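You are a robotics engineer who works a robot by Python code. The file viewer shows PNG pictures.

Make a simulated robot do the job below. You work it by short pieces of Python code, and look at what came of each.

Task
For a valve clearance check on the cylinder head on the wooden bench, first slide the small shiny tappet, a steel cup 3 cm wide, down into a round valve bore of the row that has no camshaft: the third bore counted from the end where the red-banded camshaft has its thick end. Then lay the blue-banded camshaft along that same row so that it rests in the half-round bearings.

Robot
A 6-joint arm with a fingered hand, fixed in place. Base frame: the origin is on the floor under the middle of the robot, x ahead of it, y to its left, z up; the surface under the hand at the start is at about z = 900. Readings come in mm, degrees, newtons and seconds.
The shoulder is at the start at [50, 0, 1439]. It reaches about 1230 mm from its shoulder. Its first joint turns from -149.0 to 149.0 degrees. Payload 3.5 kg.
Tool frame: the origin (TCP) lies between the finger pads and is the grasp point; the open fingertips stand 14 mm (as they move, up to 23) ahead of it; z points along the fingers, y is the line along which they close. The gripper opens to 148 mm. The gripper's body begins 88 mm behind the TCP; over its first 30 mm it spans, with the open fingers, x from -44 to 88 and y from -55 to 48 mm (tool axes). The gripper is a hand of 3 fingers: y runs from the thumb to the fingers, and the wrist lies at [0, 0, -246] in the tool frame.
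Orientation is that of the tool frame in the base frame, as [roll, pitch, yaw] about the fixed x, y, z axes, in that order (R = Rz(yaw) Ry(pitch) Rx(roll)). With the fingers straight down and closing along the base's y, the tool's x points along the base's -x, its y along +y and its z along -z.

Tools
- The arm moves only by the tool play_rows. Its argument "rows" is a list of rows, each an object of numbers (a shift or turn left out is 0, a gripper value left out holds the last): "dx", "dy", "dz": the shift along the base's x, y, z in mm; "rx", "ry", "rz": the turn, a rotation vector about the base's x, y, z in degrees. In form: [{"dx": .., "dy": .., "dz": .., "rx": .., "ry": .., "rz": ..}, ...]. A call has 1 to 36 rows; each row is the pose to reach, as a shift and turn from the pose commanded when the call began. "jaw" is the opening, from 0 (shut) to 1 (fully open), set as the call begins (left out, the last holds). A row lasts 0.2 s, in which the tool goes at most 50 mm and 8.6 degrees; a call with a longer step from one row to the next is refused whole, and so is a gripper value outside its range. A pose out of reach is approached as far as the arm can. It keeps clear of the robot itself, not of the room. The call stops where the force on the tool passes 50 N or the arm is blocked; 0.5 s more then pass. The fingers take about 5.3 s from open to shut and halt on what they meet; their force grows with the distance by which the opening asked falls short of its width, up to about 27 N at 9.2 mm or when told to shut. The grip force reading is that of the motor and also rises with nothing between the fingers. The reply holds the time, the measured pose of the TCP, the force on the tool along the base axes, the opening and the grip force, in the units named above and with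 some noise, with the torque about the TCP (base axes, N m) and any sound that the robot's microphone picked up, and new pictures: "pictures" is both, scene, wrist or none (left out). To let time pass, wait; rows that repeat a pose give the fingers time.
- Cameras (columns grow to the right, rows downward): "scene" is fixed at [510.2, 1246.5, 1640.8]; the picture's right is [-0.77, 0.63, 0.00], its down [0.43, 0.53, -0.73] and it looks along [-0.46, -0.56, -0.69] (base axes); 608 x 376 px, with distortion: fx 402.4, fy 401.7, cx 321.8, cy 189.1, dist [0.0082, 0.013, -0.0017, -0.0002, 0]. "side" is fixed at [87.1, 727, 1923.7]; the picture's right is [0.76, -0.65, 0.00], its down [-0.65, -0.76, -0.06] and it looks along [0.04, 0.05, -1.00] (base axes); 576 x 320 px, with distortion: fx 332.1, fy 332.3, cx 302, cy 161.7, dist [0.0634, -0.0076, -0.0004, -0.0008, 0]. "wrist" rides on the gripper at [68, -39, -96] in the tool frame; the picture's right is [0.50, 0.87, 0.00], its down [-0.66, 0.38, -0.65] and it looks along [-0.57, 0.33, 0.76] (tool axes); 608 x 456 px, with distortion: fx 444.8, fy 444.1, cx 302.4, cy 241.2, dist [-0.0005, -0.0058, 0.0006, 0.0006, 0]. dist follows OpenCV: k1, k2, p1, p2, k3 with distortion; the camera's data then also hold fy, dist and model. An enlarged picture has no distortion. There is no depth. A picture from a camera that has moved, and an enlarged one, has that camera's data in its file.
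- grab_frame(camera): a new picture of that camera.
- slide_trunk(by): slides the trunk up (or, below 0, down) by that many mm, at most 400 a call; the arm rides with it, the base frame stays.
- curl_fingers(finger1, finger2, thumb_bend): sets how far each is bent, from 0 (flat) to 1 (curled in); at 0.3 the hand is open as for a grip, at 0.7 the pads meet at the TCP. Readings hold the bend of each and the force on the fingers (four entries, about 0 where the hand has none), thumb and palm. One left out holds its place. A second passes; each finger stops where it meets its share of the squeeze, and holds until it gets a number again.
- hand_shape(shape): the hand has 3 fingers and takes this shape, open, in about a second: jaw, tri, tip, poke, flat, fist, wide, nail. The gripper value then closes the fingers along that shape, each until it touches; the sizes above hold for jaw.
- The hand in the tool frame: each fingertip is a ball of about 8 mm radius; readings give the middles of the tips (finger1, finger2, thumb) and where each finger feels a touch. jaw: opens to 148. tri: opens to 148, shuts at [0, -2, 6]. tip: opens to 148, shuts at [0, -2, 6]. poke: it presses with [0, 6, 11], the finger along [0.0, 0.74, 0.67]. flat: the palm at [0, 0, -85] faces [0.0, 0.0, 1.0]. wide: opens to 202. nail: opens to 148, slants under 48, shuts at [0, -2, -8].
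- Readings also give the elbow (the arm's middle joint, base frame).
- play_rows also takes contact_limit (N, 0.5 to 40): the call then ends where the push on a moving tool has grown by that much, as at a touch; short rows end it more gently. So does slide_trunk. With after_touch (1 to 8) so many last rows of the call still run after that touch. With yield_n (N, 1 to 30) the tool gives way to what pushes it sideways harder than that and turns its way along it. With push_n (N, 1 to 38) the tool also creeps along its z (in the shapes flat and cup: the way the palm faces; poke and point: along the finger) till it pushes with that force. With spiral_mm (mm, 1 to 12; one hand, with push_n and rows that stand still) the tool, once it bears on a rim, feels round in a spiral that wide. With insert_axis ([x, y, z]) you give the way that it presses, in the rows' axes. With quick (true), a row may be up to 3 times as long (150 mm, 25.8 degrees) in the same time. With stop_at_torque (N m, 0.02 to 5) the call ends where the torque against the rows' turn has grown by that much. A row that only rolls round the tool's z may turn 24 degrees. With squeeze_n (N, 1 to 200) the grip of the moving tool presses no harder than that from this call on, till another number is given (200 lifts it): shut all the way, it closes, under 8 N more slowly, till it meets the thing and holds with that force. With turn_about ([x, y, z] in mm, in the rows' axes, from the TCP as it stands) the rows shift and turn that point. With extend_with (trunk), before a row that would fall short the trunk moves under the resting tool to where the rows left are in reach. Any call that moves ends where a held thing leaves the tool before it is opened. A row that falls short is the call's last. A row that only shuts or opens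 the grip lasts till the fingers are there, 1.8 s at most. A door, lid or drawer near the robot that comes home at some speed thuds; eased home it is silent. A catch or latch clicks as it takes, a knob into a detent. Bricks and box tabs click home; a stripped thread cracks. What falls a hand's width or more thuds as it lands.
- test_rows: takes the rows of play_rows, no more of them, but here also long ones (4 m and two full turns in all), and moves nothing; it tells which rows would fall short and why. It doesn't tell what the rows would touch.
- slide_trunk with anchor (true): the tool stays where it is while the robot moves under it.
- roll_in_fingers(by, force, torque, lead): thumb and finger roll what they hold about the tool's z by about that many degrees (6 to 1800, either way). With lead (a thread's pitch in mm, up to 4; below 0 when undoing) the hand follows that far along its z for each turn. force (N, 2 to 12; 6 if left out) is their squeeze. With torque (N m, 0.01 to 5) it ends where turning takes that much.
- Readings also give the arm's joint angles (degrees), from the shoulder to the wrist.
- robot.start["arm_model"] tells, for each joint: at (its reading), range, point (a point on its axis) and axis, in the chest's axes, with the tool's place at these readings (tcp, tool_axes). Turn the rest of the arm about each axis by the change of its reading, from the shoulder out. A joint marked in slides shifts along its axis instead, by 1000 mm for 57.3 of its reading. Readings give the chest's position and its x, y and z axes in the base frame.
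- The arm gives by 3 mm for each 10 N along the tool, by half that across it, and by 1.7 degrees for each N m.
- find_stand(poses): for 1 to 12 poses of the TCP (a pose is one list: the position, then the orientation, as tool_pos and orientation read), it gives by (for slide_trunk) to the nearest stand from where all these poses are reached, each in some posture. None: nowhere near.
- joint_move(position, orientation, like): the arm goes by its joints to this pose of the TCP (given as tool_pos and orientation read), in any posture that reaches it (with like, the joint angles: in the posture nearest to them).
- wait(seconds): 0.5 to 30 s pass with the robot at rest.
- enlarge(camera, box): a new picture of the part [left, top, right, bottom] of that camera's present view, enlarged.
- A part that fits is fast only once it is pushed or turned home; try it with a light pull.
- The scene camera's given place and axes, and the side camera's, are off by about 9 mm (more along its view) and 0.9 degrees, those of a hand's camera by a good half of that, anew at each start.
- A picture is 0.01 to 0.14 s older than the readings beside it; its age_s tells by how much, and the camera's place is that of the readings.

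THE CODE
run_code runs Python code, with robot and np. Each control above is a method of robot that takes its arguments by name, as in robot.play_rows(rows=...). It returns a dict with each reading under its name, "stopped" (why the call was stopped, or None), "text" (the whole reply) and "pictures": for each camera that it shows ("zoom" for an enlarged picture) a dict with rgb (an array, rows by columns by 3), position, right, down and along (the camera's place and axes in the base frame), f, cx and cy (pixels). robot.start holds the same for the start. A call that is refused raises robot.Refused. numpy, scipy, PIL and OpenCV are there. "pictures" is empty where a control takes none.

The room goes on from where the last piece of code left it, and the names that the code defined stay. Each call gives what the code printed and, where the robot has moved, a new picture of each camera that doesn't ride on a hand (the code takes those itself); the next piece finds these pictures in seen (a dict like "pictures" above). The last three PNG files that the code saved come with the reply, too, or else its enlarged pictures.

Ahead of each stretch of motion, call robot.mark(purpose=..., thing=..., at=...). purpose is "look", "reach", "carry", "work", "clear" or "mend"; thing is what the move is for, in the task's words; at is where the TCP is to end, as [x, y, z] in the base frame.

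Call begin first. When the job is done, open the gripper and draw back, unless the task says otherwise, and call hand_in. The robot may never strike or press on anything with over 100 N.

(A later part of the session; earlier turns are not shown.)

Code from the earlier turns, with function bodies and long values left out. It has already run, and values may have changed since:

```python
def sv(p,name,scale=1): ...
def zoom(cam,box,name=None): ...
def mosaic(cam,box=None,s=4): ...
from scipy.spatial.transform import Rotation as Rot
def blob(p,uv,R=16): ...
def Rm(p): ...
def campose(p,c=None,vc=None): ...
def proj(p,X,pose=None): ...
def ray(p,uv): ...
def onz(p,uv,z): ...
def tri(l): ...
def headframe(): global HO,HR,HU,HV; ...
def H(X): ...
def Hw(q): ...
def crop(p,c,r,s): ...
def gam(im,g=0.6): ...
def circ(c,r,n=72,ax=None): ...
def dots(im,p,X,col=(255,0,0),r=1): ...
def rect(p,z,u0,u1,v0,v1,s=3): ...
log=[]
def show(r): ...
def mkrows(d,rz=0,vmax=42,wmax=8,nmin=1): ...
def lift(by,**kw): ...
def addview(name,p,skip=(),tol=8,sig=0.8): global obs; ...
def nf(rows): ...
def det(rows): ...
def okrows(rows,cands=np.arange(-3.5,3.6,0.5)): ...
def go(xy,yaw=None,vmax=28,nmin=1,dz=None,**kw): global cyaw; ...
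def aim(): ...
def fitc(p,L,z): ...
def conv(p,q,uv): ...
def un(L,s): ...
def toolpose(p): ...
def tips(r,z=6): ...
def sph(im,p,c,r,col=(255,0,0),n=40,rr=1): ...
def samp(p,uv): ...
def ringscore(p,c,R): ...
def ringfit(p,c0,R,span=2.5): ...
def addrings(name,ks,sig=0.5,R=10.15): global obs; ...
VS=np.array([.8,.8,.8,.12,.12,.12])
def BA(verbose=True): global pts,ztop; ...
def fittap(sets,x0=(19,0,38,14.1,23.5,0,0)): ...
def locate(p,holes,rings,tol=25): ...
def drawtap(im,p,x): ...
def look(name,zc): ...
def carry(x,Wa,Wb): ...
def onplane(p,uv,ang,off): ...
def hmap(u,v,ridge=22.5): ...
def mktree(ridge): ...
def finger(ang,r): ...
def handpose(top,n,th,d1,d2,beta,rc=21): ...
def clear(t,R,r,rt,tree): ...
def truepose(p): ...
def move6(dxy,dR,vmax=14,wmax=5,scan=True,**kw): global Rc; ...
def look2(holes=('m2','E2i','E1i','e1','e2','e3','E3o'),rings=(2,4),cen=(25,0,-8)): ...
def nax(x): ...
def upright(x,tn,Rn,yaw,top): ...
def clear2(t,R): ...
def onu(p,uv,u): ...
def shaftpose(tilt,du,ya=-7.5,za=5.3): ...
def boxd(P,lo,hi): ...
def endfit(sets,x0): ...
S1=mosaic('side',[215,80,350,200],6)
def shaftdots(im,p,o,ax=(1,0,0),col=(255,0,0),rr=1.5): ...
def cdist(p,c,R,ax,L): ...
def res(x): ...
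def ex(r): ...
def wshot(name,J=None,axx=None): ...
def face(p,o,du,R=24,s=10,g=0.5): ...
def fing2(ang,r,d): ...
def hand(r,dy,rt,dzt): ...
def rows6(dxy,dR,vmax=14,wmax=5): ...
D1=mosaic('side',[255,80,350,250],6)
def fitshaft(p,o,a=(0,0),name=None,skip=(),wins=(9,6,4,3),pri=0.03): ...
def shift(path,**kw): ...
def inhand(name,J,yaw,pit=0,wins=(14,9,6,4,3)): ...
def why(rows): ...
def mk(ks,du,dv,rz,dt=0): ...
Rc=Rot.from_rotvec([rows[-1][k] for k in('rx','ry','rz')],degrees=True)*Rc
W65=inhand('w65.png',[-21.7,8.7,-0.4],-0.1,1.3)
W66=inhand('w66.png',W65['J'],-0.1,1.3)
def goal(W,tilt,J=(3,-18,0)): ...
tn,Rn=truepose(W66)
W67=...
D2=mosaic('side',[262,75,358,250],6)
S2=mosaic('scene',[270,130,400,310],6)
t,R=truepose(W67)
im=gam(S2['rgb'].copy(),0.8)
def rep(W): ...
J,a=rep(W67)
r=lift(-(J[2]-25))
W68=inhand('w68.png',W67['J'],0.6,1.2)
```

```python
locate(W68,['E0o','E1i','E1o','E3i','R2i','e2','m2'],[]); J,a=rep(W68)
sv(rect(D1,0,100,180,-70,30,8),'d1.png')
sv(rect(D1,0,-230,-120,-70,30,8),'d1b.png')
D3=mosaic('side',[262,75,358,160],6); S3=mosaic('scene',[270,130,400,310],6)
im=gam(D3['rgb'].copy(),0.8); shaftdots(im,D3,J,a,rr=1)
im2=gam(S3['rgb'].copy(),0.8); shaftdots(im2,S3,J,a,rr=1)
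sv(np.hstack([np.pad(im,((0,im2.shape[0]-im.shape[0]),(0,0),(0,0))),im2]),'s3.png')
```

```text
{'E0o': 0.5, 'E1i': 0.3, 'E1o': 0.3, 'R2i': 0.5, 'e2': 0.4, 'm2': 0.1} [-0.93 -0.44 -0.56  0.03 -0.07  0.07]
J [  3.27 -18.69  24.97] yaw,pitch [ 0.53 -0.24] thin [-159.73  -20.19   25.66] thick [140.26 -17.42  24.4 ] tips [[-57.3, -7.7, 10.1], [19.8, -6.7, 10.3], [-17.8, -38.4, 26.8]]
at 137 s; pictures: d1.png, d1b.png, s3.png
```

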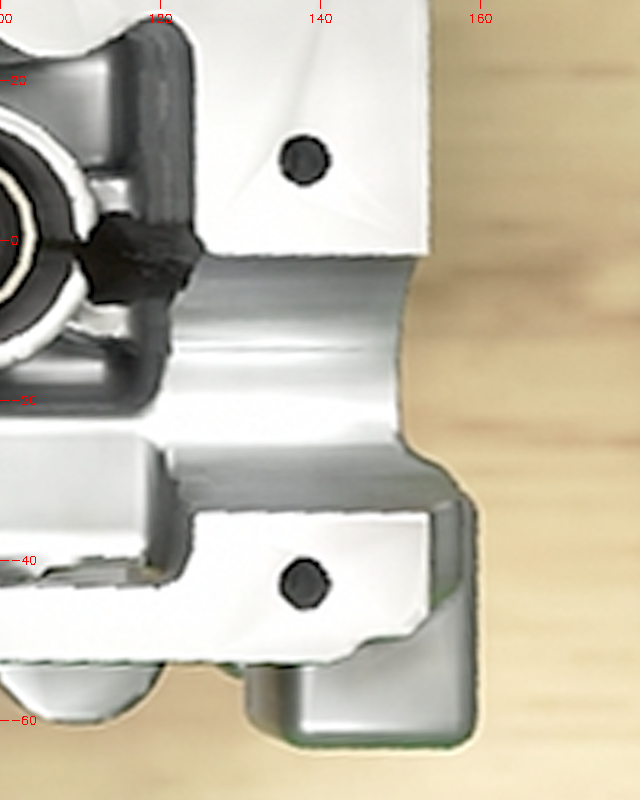

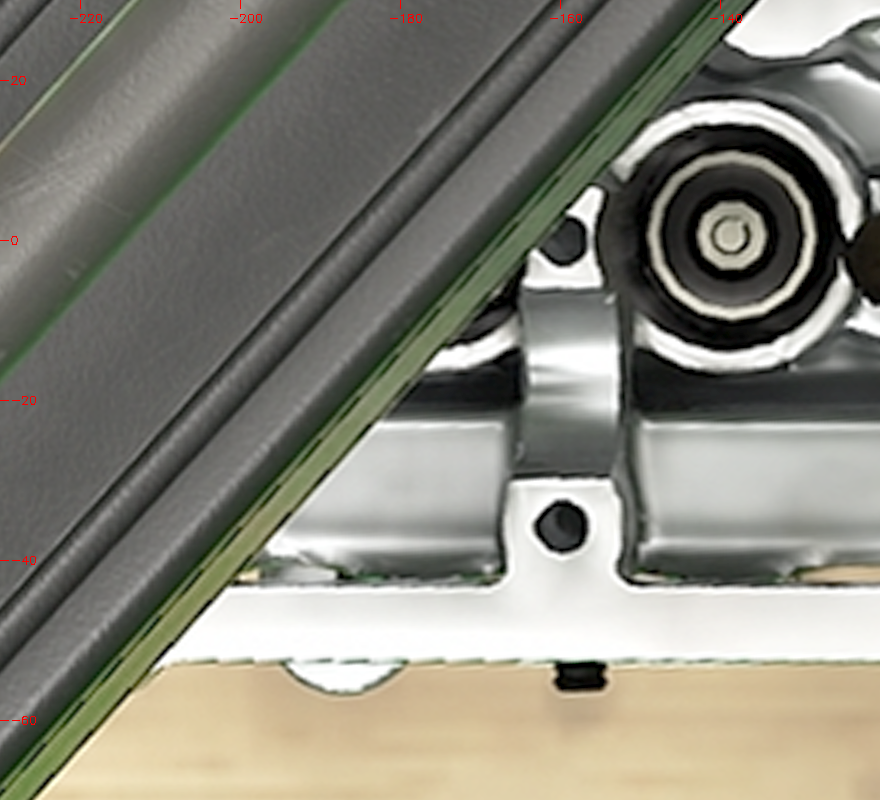

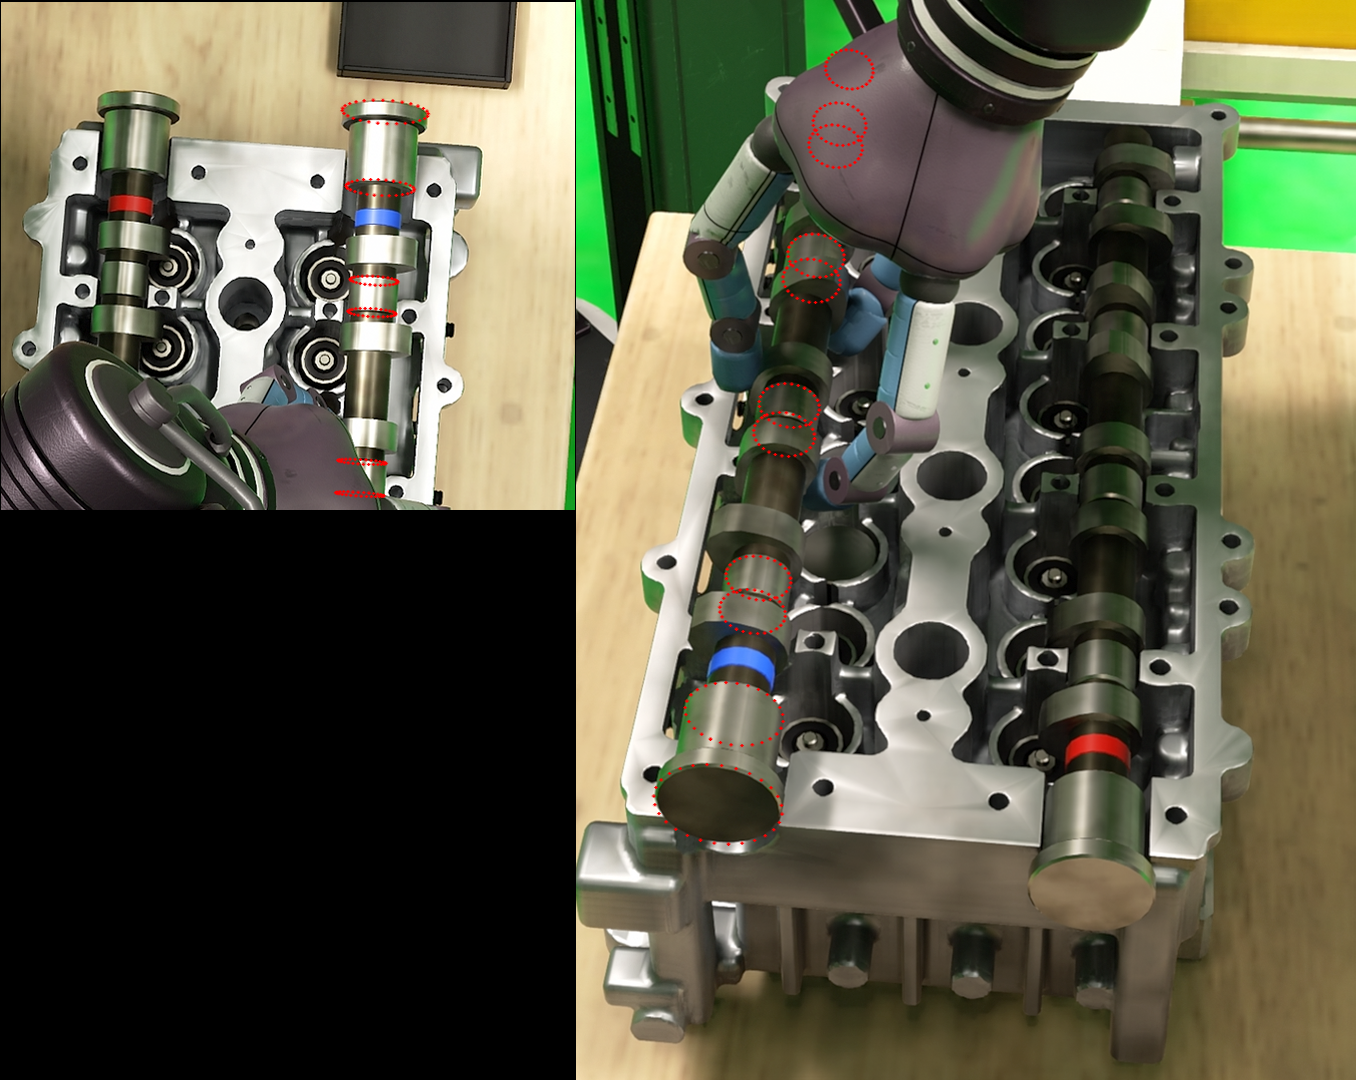

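```python
rows=mk((0.6,1),0.7,1.4,-0.6)
r=show(robot.play_rows(rows=okrows(rows))); Rc=Rot.from_euler('z',-0.6,degrees=True)*Rc
HL=['E0o','E1i','E1o','E3i','R2i','e2','m2']
W69=inhand('w69.png',W68['J'],0.6,1.3); locate(W69,HL,[]); J,a=rep(W69)
if abs((J-163*a)[1]+18)<1.8 and abs((J+137*a)[1]+18)<1.8 and 2<J[0]<5.5:
    r=lift(-(J[2]-6.5),contact_limit=5); ex(r)
    W70=inhand('w70.png',W69['J'],0.6,1.3); locate(W70,HL,[]); J,a=rep(W70)
```

```text
ok [-3.  -2.5 -2.  -1.5 -1.  -0.5  0.   0.5  1.   1.5  2.   2.5] dz -0.25 rows 2
{'stopped': None, 'time': 138.0, 'tool_pos': [159.3, 734.3, 1064.3], 'orientation': [-151.9, 1.4, -134.9], 'force': [0.4, 0.7, -9.8], 'ft_torque': [-0.18, 0.04, -0.01], 'grip_width': 37.6, 'grasp_force': 15.9, 'finger forces': [8.2, 10.5, 0.0, 0.1, 14.7, 0.0], 'fingertips': [[39.1, 26.9, 5.9], [-37.9, 27.7, 7.0], [-0.3, -8.0, 6.4]], 'joint angles': [-88.3, 0.0, 10.7, 10.6, -22.1, -107.8, -50.0], 'chest position': [-0.2, 1.2, 1281.5]}
['touch: [[39.5, 22.9, 2.8], [-39.2, 22.8, 4.3], [-0.1, -2.7, 6.1]]', "joints allow a turn about the tool's z of: [220.0, -120.0]"]
n 49 med 0.38 J [  4.14 -15.94  24.53] yaw,pitch [ 0.   -0.13] in tool [-21.51  10.19  -0.86] [0.59 1.36]
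{'E0o': 0.4, 'E1i': 0.1, 'E1o': 0.1, 'R2i': 0.2, 'e2': 0.4, 'm2': 0.1} [-1.   -0.43 -0.41  0.03 -0.06  0.02]
J [  4.14 -17.1   25.12] yaw,pitch [-0.05 -0.11] thin [-158.86  -16.97   25.44] thick [141.14 -17.21  24.86] tips [[-56.1, -5.6, 9.8], [20.9, -5.3, 10.3], [-17.1, -36.6, 26.8]]
{'stopped': 'the force on the tool changed by as much as was asked; the commanded pose is now the measured one', 'time': 140.2, 'tool_pos': [160.1, 733.8, 1048.2], 'orientation': [-152.0, 1.3, -134.9], 'force': [0.6, -0.4, -9.3], 'ft_torque': [-0.14, 0.02, 0.03], 'grip_width': 37.6, 'grasp_force': 14.7, 'finger forces': [7.1, 9.4, 0.0, 0.0, 12.4, 0.1], 'fingertips': [[39.4, 27.5, 4.9], [-37.9, 27.7, 7.0], [-0.3, -8.0, 6.4]], 'joint angles': [-88.2, 0.0, 10.7, 10.6, -22.0, -107.8, -50.0], 'chest position': [-0.1, 0.2, 1265.8]}
['touch: [[39.5, 22.7, 3.0], [-38.9, 22.8, 3.8], [0.3, -3.0, 6.4]]']
['bend: [0.49, 0.49, 0.7]', 'touch: [[39.5, 22.7, 3.0], [-38.9, 22.8, 3.8], [0.3, -3.0, 6.4]]']
n 48 med 0.36 J [  3.57 -14.84   9.28] yaw,pitch [ 0.18 -0.15] in tool [-21.57  10.43  -0.88] [0.63 1.33]
{'E1i': 1.5, 'e2': 0.6, 'm2': 0.3} [-1.72 -0.72  0.76  0.07 -0.11  0.07]
J [  4.44 -17.     9.12] yaw,pitch [ 0.05 -0.13] thin [-158.56  -17.13    9.49] thick [141.44 -16.88   8.81] tips [[-56.2, -4.8, -5.4], [21.1, -5.4, -5.6], [-16.8, -36.7, 10.9]]
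at 140 s; pictures: scene, side, w69.png, w70.png
```

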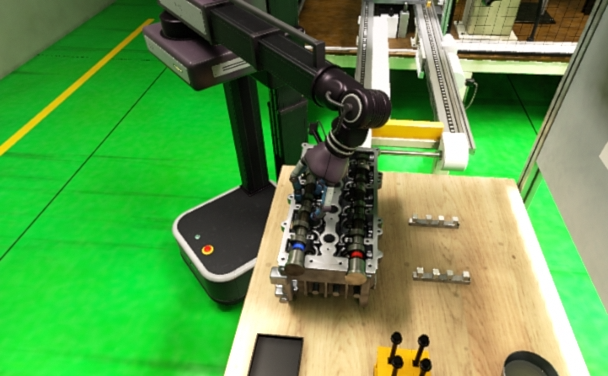

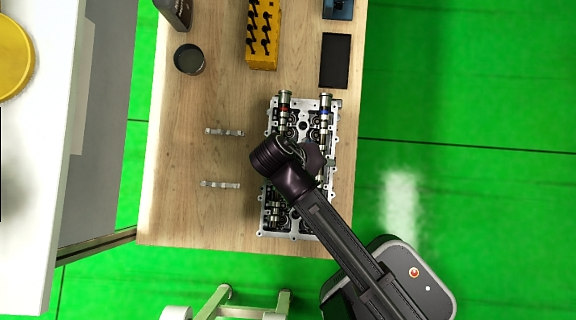

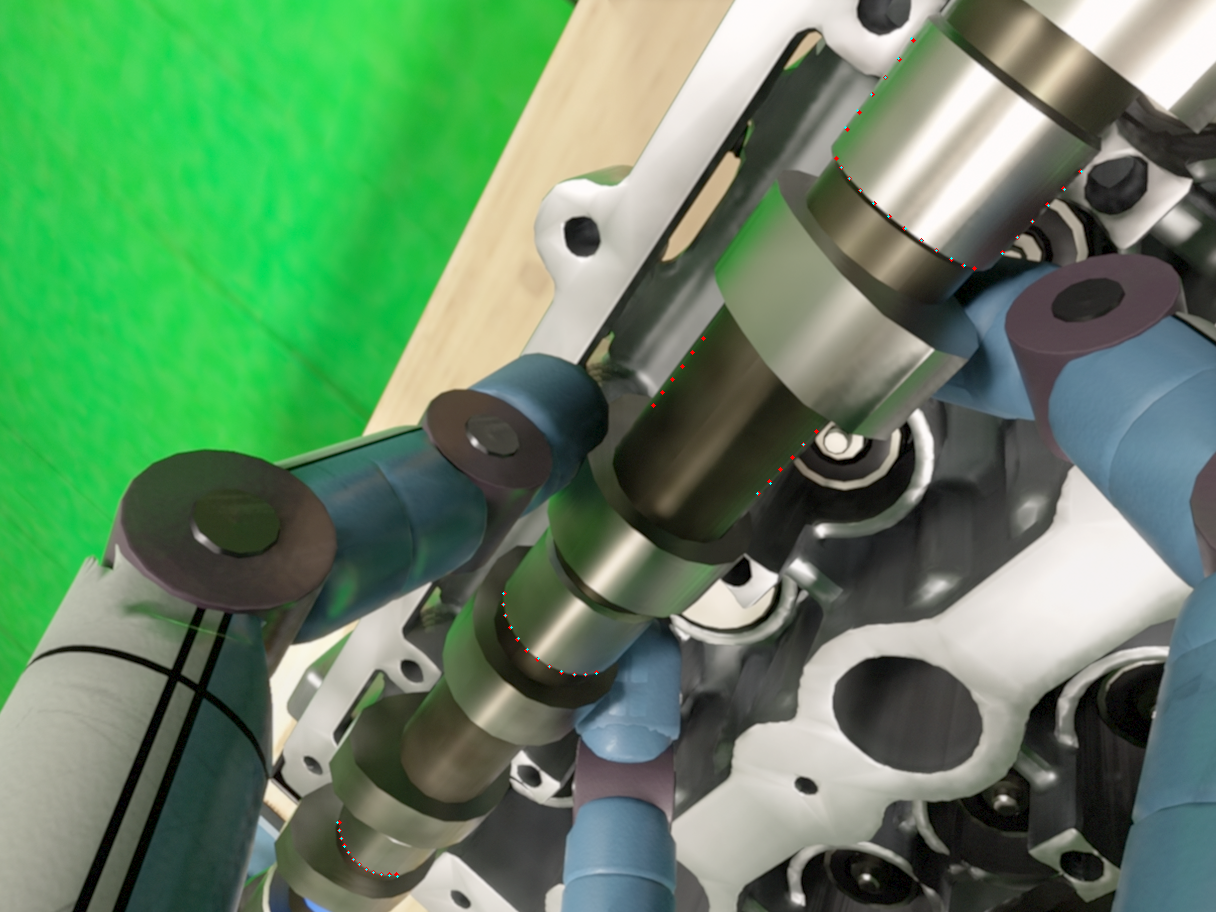

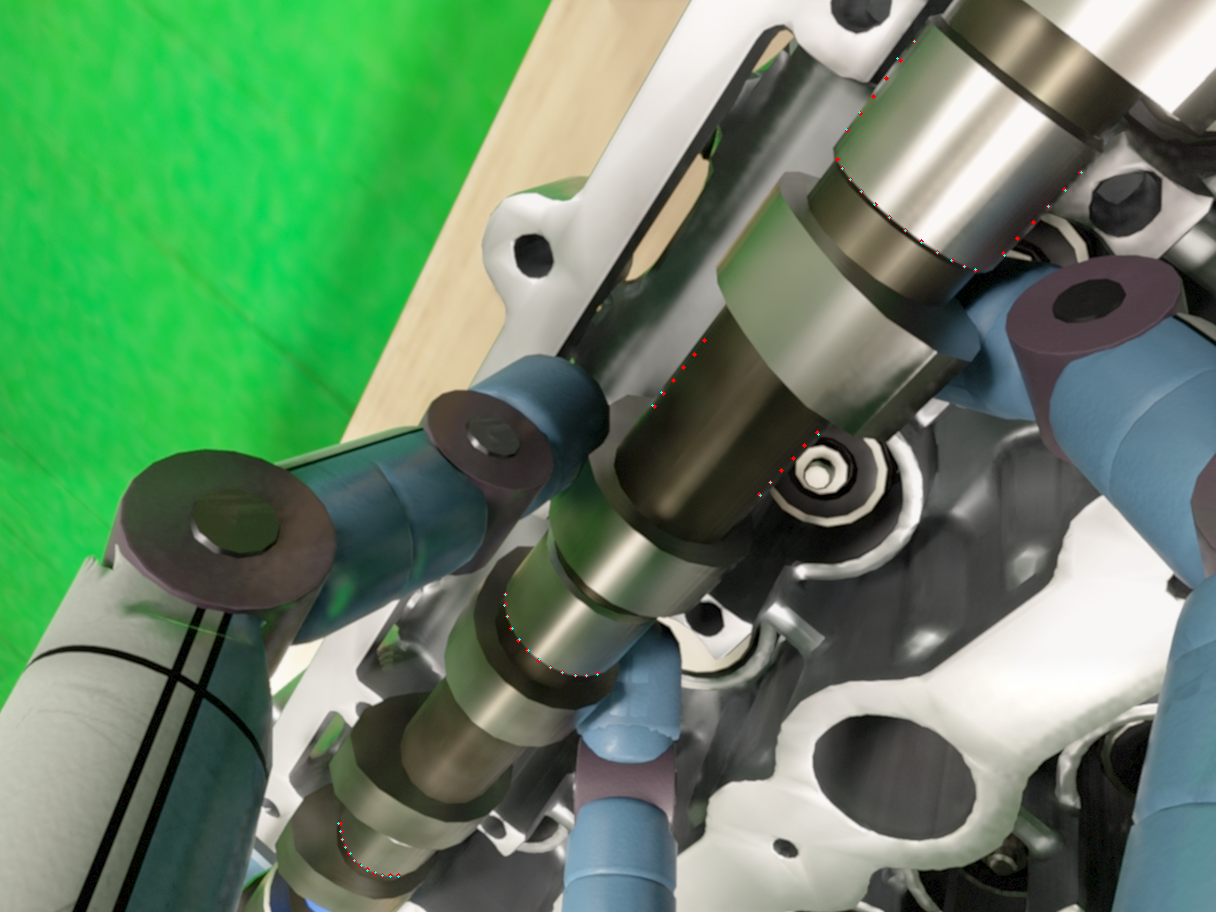

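```python
Rc=Rot.from_euler('xyz',r['orientation'],degrees=True)
r=lift(-2.5); ex(r)
HL=['E1i','E2i','E3i','e2','m2']
W71=inhand('w71.png',W70['J'],0.6,1.3); locate(W71,HL,[4]); J,a=rep(W71)
S4_=mosaic('scene',[270,170,371,290],6); sv(gam(S4_['rgb'],0.7),'s4.png',1.5)
```

```text
{'stopped': None, 'time': 141.2, 'tool_pos': [160.7, 733.6, 1046.5], 'orientation': [-151.9, 1.2, -134.8], 'force': [1.8, -2.0, -8.9], 'ft_torque': [-0.17, 0.01, 0.18], 'grip_width': 38.4, 'grasp_force': 12.1, 'finger forces': [4.3, 8.3, 0.0, 0.0, 10.2, 0.1], 'fingertips': [[38.7, 31.3, 4.4], [-39.8, 30.6, 7.3], [0.0, -6.4, 4.2]], 'joint angles': [-88.2, 0.0, 10.7, 10.6, -22.1, -107.9, -50.1], 'chest position': [-0.5, 0.9, 1264.0]}
['touch: [[39.9, 25.2, 1.7], [-40.9, 26.1, 3.1], [-0.7, -0.2, 3.9]]']
['bend: [0.48, 0.47, 0.7]', 'touch: [[39.9, 25.2, 1.7], [-40.9, 26.1, 3.1], [-0.7, -0.2, 3.9]]']
n 48 med 0.42 J [  3.59 -15.72   7.15] yaw,pitch [ 0.01 -0.12] in tool [-21.94  11.4   -1.38] [0.43 1.31]
{'E1i': 1.6, 'e2': 0.3, 'm2': 1.1, 'ring4': 0.3} [-0.39 -0.16  0.43  0.06 -0.04  0.12]
J [  3.92 -16.34   6.89] yaw,pitch [-0.13 -0.12] thin [-159.08  -15.96    7.24] thick [140.92 -16.66   6.6 ] tips [[-56.4, -1.7, -8.9], [22.1, -3.5, -9.4], [-18.1, -34.7, 9.9]]
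at 141 s; pictures: scene, side, w71.png, s4.png
```

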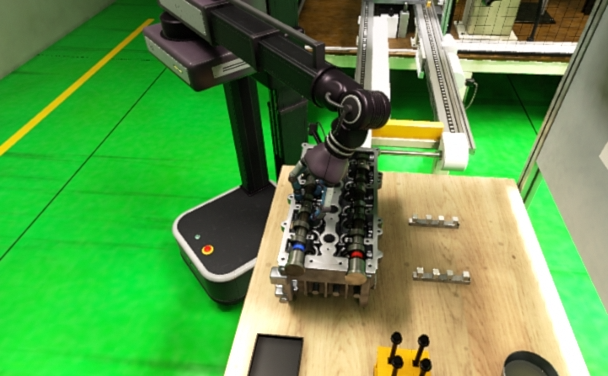

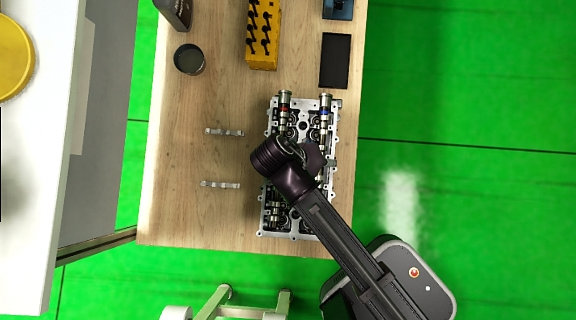

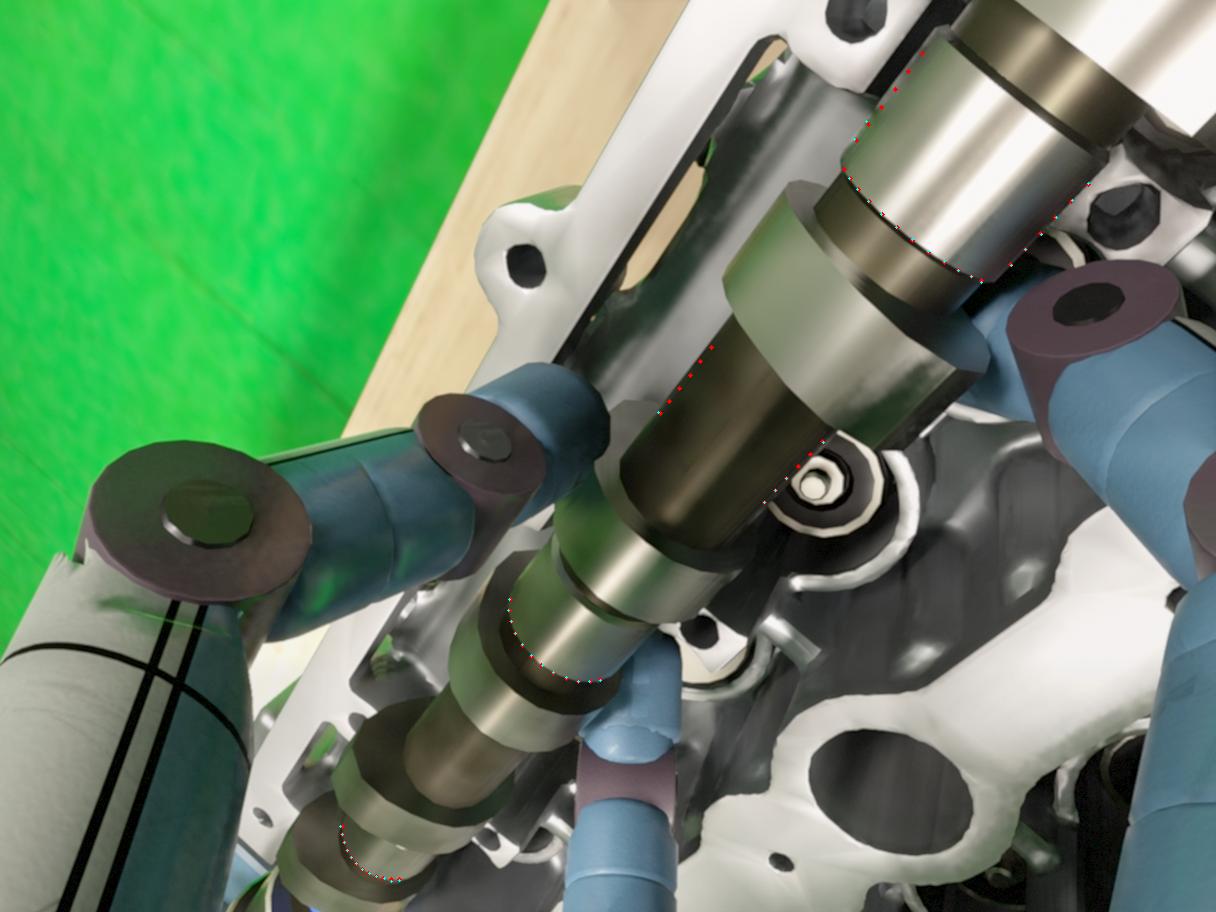

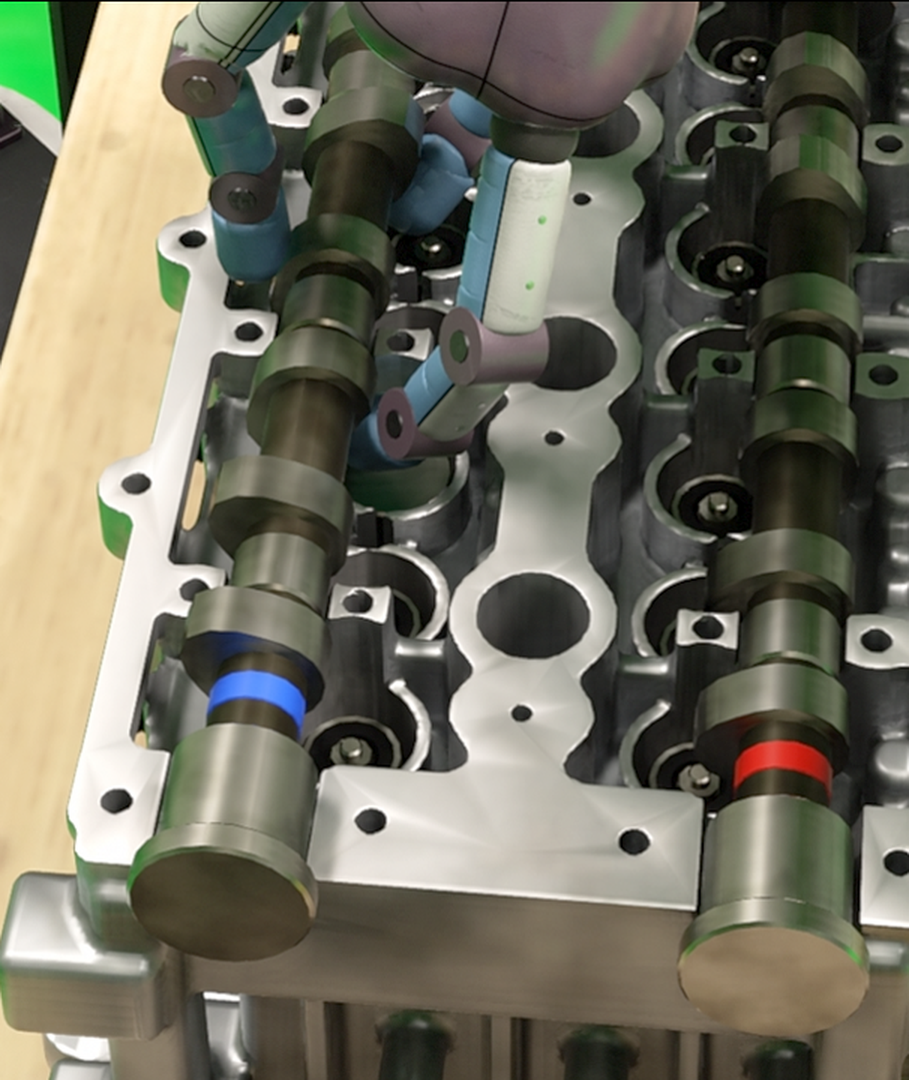

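```python
r=shift([(-1.3,-1.6)])
r=lift(-3); ex(r)
W72=inhand('w72.png',W71['J'],0.5,1.3); locate(W72,HL,[4]); J,a=rep(W72)
```

```text
ok [-3.  -2.5 -2.  -1.5 -1.  -0.5  0.   0.5  1.   1.5  2.   2.5] dz -0.25 rows 1
{'stopped': None, 'time': 142.1, 'tool_pos': [160.6, 732.9, 1045.7], 'orientation': [-152.0, 1.3, -135.0], 'force': [-2.1, 3.1, -5.9], 'ft_torque': [-0.13, 0.09, -0.15], 'grip_width': 37.5, 'grasp_force': 20.3, 'finger forces': [11.2, 11.9, 0.1, 0.1, 17.0, 0.1], 'fingertips': [[38.7, 27.1, 7.4], [-38.1, 27.8, 6.3], [0.1, -8.1, 4.4]], 'joint angles': [-88.2, 0.0, 10.6, 10.6, -21.9, -107.9, -49.9], 'chest position': [-0.8, 1.1, 1264.1]}
['touch: [[40.9, 23.2, 3.0], [-40.5, 24.8, 3.8], [0.1, -2.4, 4.4]]', "joints allow a turn about the tool's z of: [220.0, -120.0]"]
['bend: [0.48, 0.49, 0.69]', 'touch: [[40.9, 23.2, 3.0], [-40.5, 24.8, 3.8], [0.1, -2.4, 4.4]]']
{'stopped': None, 'time': 142.8, 'tool_pos': [160.4, 732.0, 1043.4], 'orientation': [-151.8, 1.3, -135.0], 'force': [-1.0, 3.9, 4.5], 'ft_torque': [-0.14, 0.08, -0.02], 'grip_width': 34.8, 'grasp_force': 20.4, 'finger forces': [10.4, 11.6, 0.0, 0.1, 18.9, 0.0], 'fingertips': [[37.4, 23.4, 7.0], [-38.1, 26.7, 5.0], [-0.6, -9.4, 5.1]], 'joint angles': [-88.2, 0.0, 10.6, 10.6, -22.1, -107.9, -49.9], 'chest position': [-0.2, 0.6, 1260.6]}
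['touch: [[40.2, 19.2, 1.1], [-39.8, 21.7, 3.7], [-0.1, -3.5, 4.6]]']
['bend: [0.5, 0.49, 0.69]', 'touch: [[40.2, 19.2, 1.1], [-39.8, 21.7, 3.7], [-0.1, -3.5, 4.6]]']
n 31 med 0.76 J [  3.92 -15.7    5.21] yaw,pitch [-0.93 -1.1 ] in tool [-22.12  10.09  -2.7 ] [0.28 2.63]
{'E1i': 0.6, 'E2i': 0.2, 'e2': 1.2, 'm2': 0.4, 'ring4': 0.2} [-1.98 -0.89 -0.88  0.03 -0.08  0.07]
J [  3.87 -17.94   6.44] yaw,pitch [-1.04 -1.07] thin [-159.08  -14.98    9.49] thick [140.82 -20.43   3.89] tips [[-55.3, -10.7, -9.8], [20.2, -6.9, -7.8], [-17.7, -38.8, 8.2]]
at 143 s; pictures: scene, side, w72.png
```

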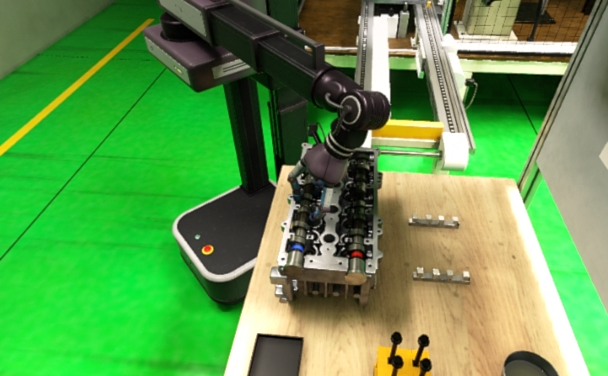

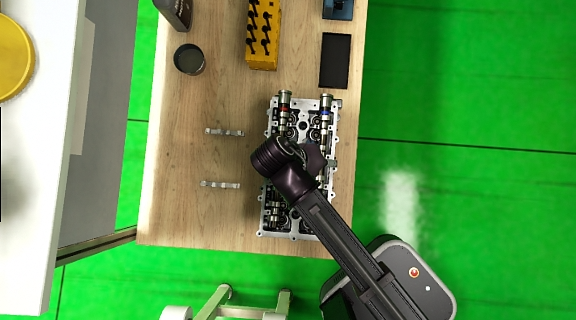

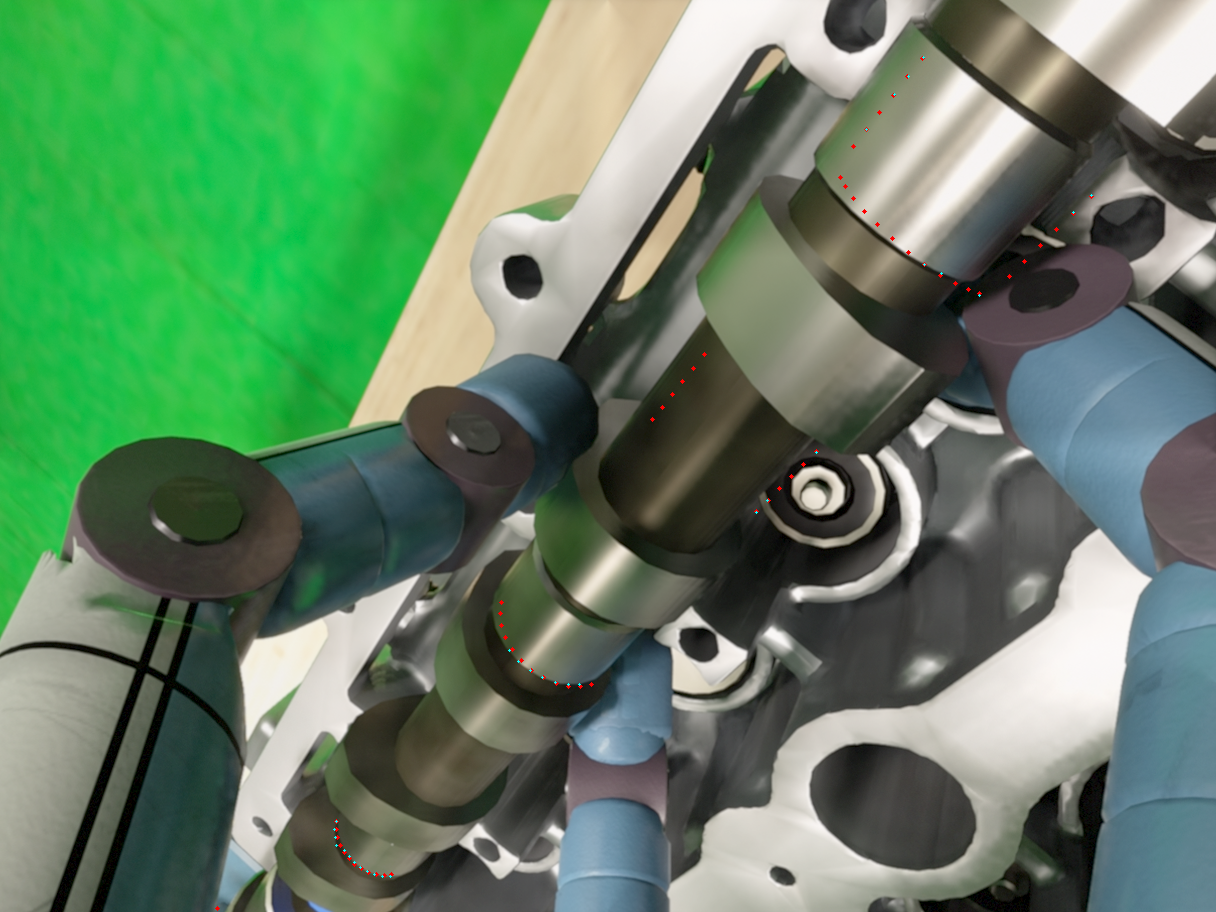

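```python
t,R=truepose(W72); aa=R@np.array([-1,np.radians(1.0),np.radians(1.3)])
S,aa=fitshaft(W72,t+R@np.array([-22,8,-3]),a=aa[1:]/aa[0],name='w72.png',wins=(14,9,6,4,3)); W72['J']=R.T@(S-t); W72['a']=R.T@aa; J,a=rep(W72)
D3=mosaic('side',[262,75,358,160],6); S3=mosaic('scene',[270,130,400,310],6)
im=gam(D3['rgb'].copy(),0.8); shaftdots(im,D3,J,a,rr=1)
im2=gam(S3['rgb'].copy(),0.7); shaftdots(im2,S3,J,a,rr=1); shaftdots(im2,S3,[6.3,93.8,0],col=(0,255,0),rr=1)
sv(np.hstack([np.pad(im,((0,im2.shape[0]-im.shape[0]),(0,0),(0,0))),im2]),'s3.png',1.3)
```

```text
n 52 med 0.5 J [  3.76 -19.11   7.19] yaw,pitch [ 0.06 -1.68] in tool [-22.03   8.71  -2.81] [1.53 2.65]
J [  3.76 -19.11   7.19] yaw,pitch [ 0.06 -1.68] thin [-159.17  -19.27   11.96] thick [140.7  -18.98   3.18] tips [[-55.3, -10.7, -9.8], [20.2, -6.9, -7.8], [-17.7, -38.8, 8.2]]
at 143 s; pictures: w72.png, s3.png
```

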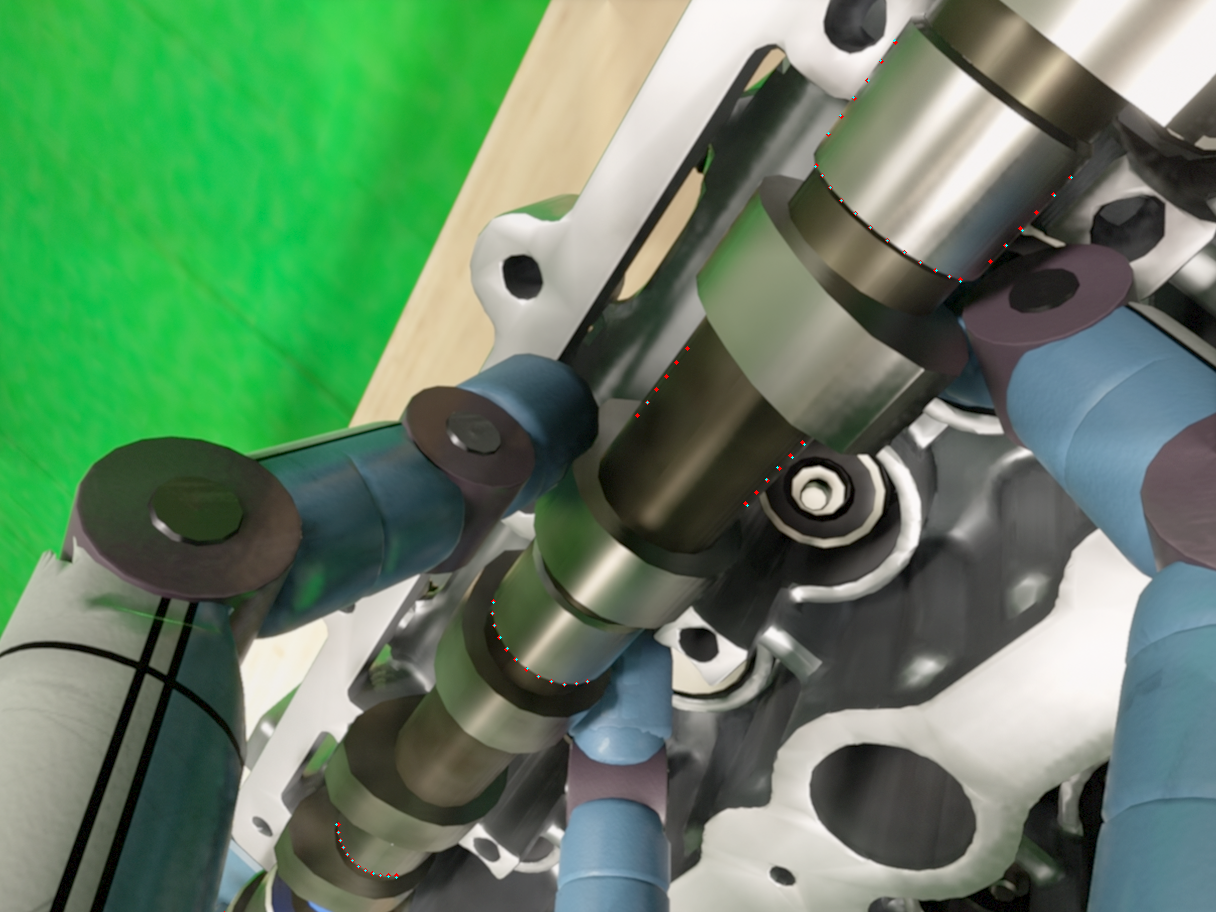

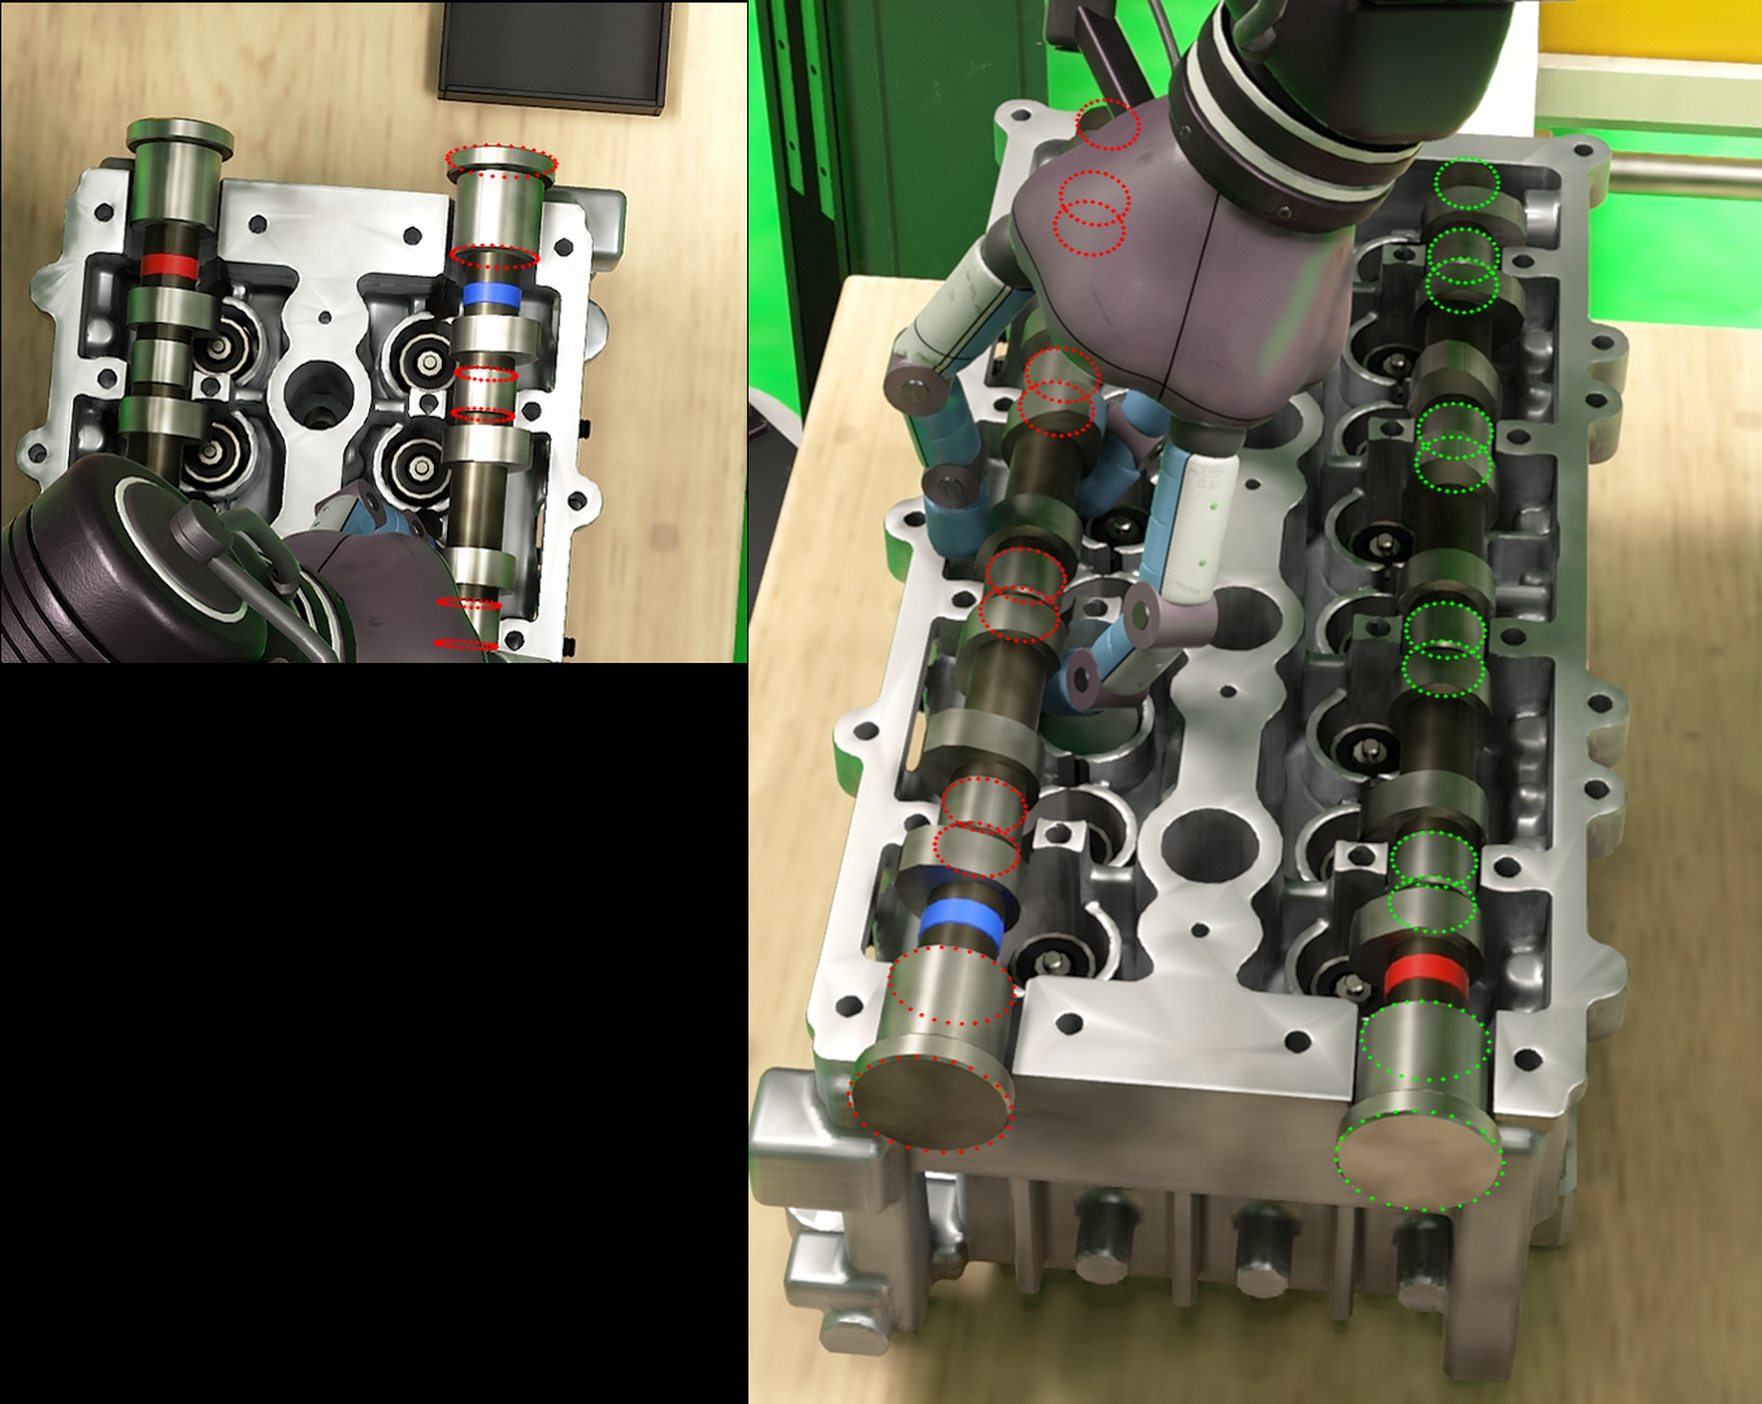

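```python
def ft(n=4):
    rs=[robot.wait(seconds=0.5) for _ in range(n)]; show(rs[-1]); ex(rs[-1])
    F=HR.T@np.mean([q['mean force'] for q in rs],0); T=HR.T@np.mean([q['ft_torque'] for q in rs],0)
    print('F',F,'T',T.round(3)*1000); return F,T
F,T=ft(); print(truepose(W72)[0])
for n in ('S0','S1','S4'):
    p=globals()[n]; print(n,p['rgb'].shape,p['f'])
c=crop(S1,proj(S1,Hw([-10,-20,-5])),130,4); im=gam(c['rgb'],0.6)
for z,col in ((-8,(255,0,0)),(-19,(0,255,0))): dots(im,c,Hw([[u,-23.2,z] for u in range(-70,72,6)]),col,2)
sv(im,'c.png')
sv(gam(W70['rgb'][0:480,480:960],0.5),'w70c.png',2.2)
```

```text
{'stopped': None, 'time': 144.8, 'tool_pos': [160.4, 732.0, 1043.2], 'orientation': [-151.8, 1.3, -135.0], 'force': [-0.1, 3.6, 4.0], 'ft_torque': [-0.12, 0.05, -0.04], 'grip_width': 34.9, 'grasp_force': 20.7, 'finger forces': [10.5, 11.5, 0.0, 0.0, 19.0, 0.0], 'fingertips': [[37.4, 23.4, 7.0], [-38.1, 26.7, 5.0], [-0.6, -9.4, 5.1]], 'joint angles': [-88.2, 0.0, 10.6, 10.6, -22.1, -107.8, -50.0], 'chest position': [-0.3, 0.6, 1260.4]}
['mean force: [-0.19, 3.74, 3.86]', 'touch: [[40.1, 20.4, -0.1], [-39.4, 22.2, 3.0], [-0.2, -4.9, 3.6]]']
['mean force: [-0.19, 3.74, 3.86]', 'bend: [0.5, 0.49, 0.69]', 'touch: [[40.1, 20.4, -0.1], [-39.4, 22.2, 3.0], [-0.2, -4.9, 3.6]]']
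F [2.67 2.88 4.05] T [-58. 143. -42.]
[-18.31 -28.09   8.29]
S0 (1440, 1200, 3) 1992.6000000000001
S1 (720, 810, 3) 1992.6000000000001
S4 (420, 576, 3) 1992.6000000000001
at 145 s; pictures: scene, side, c.png, w70c.png
```

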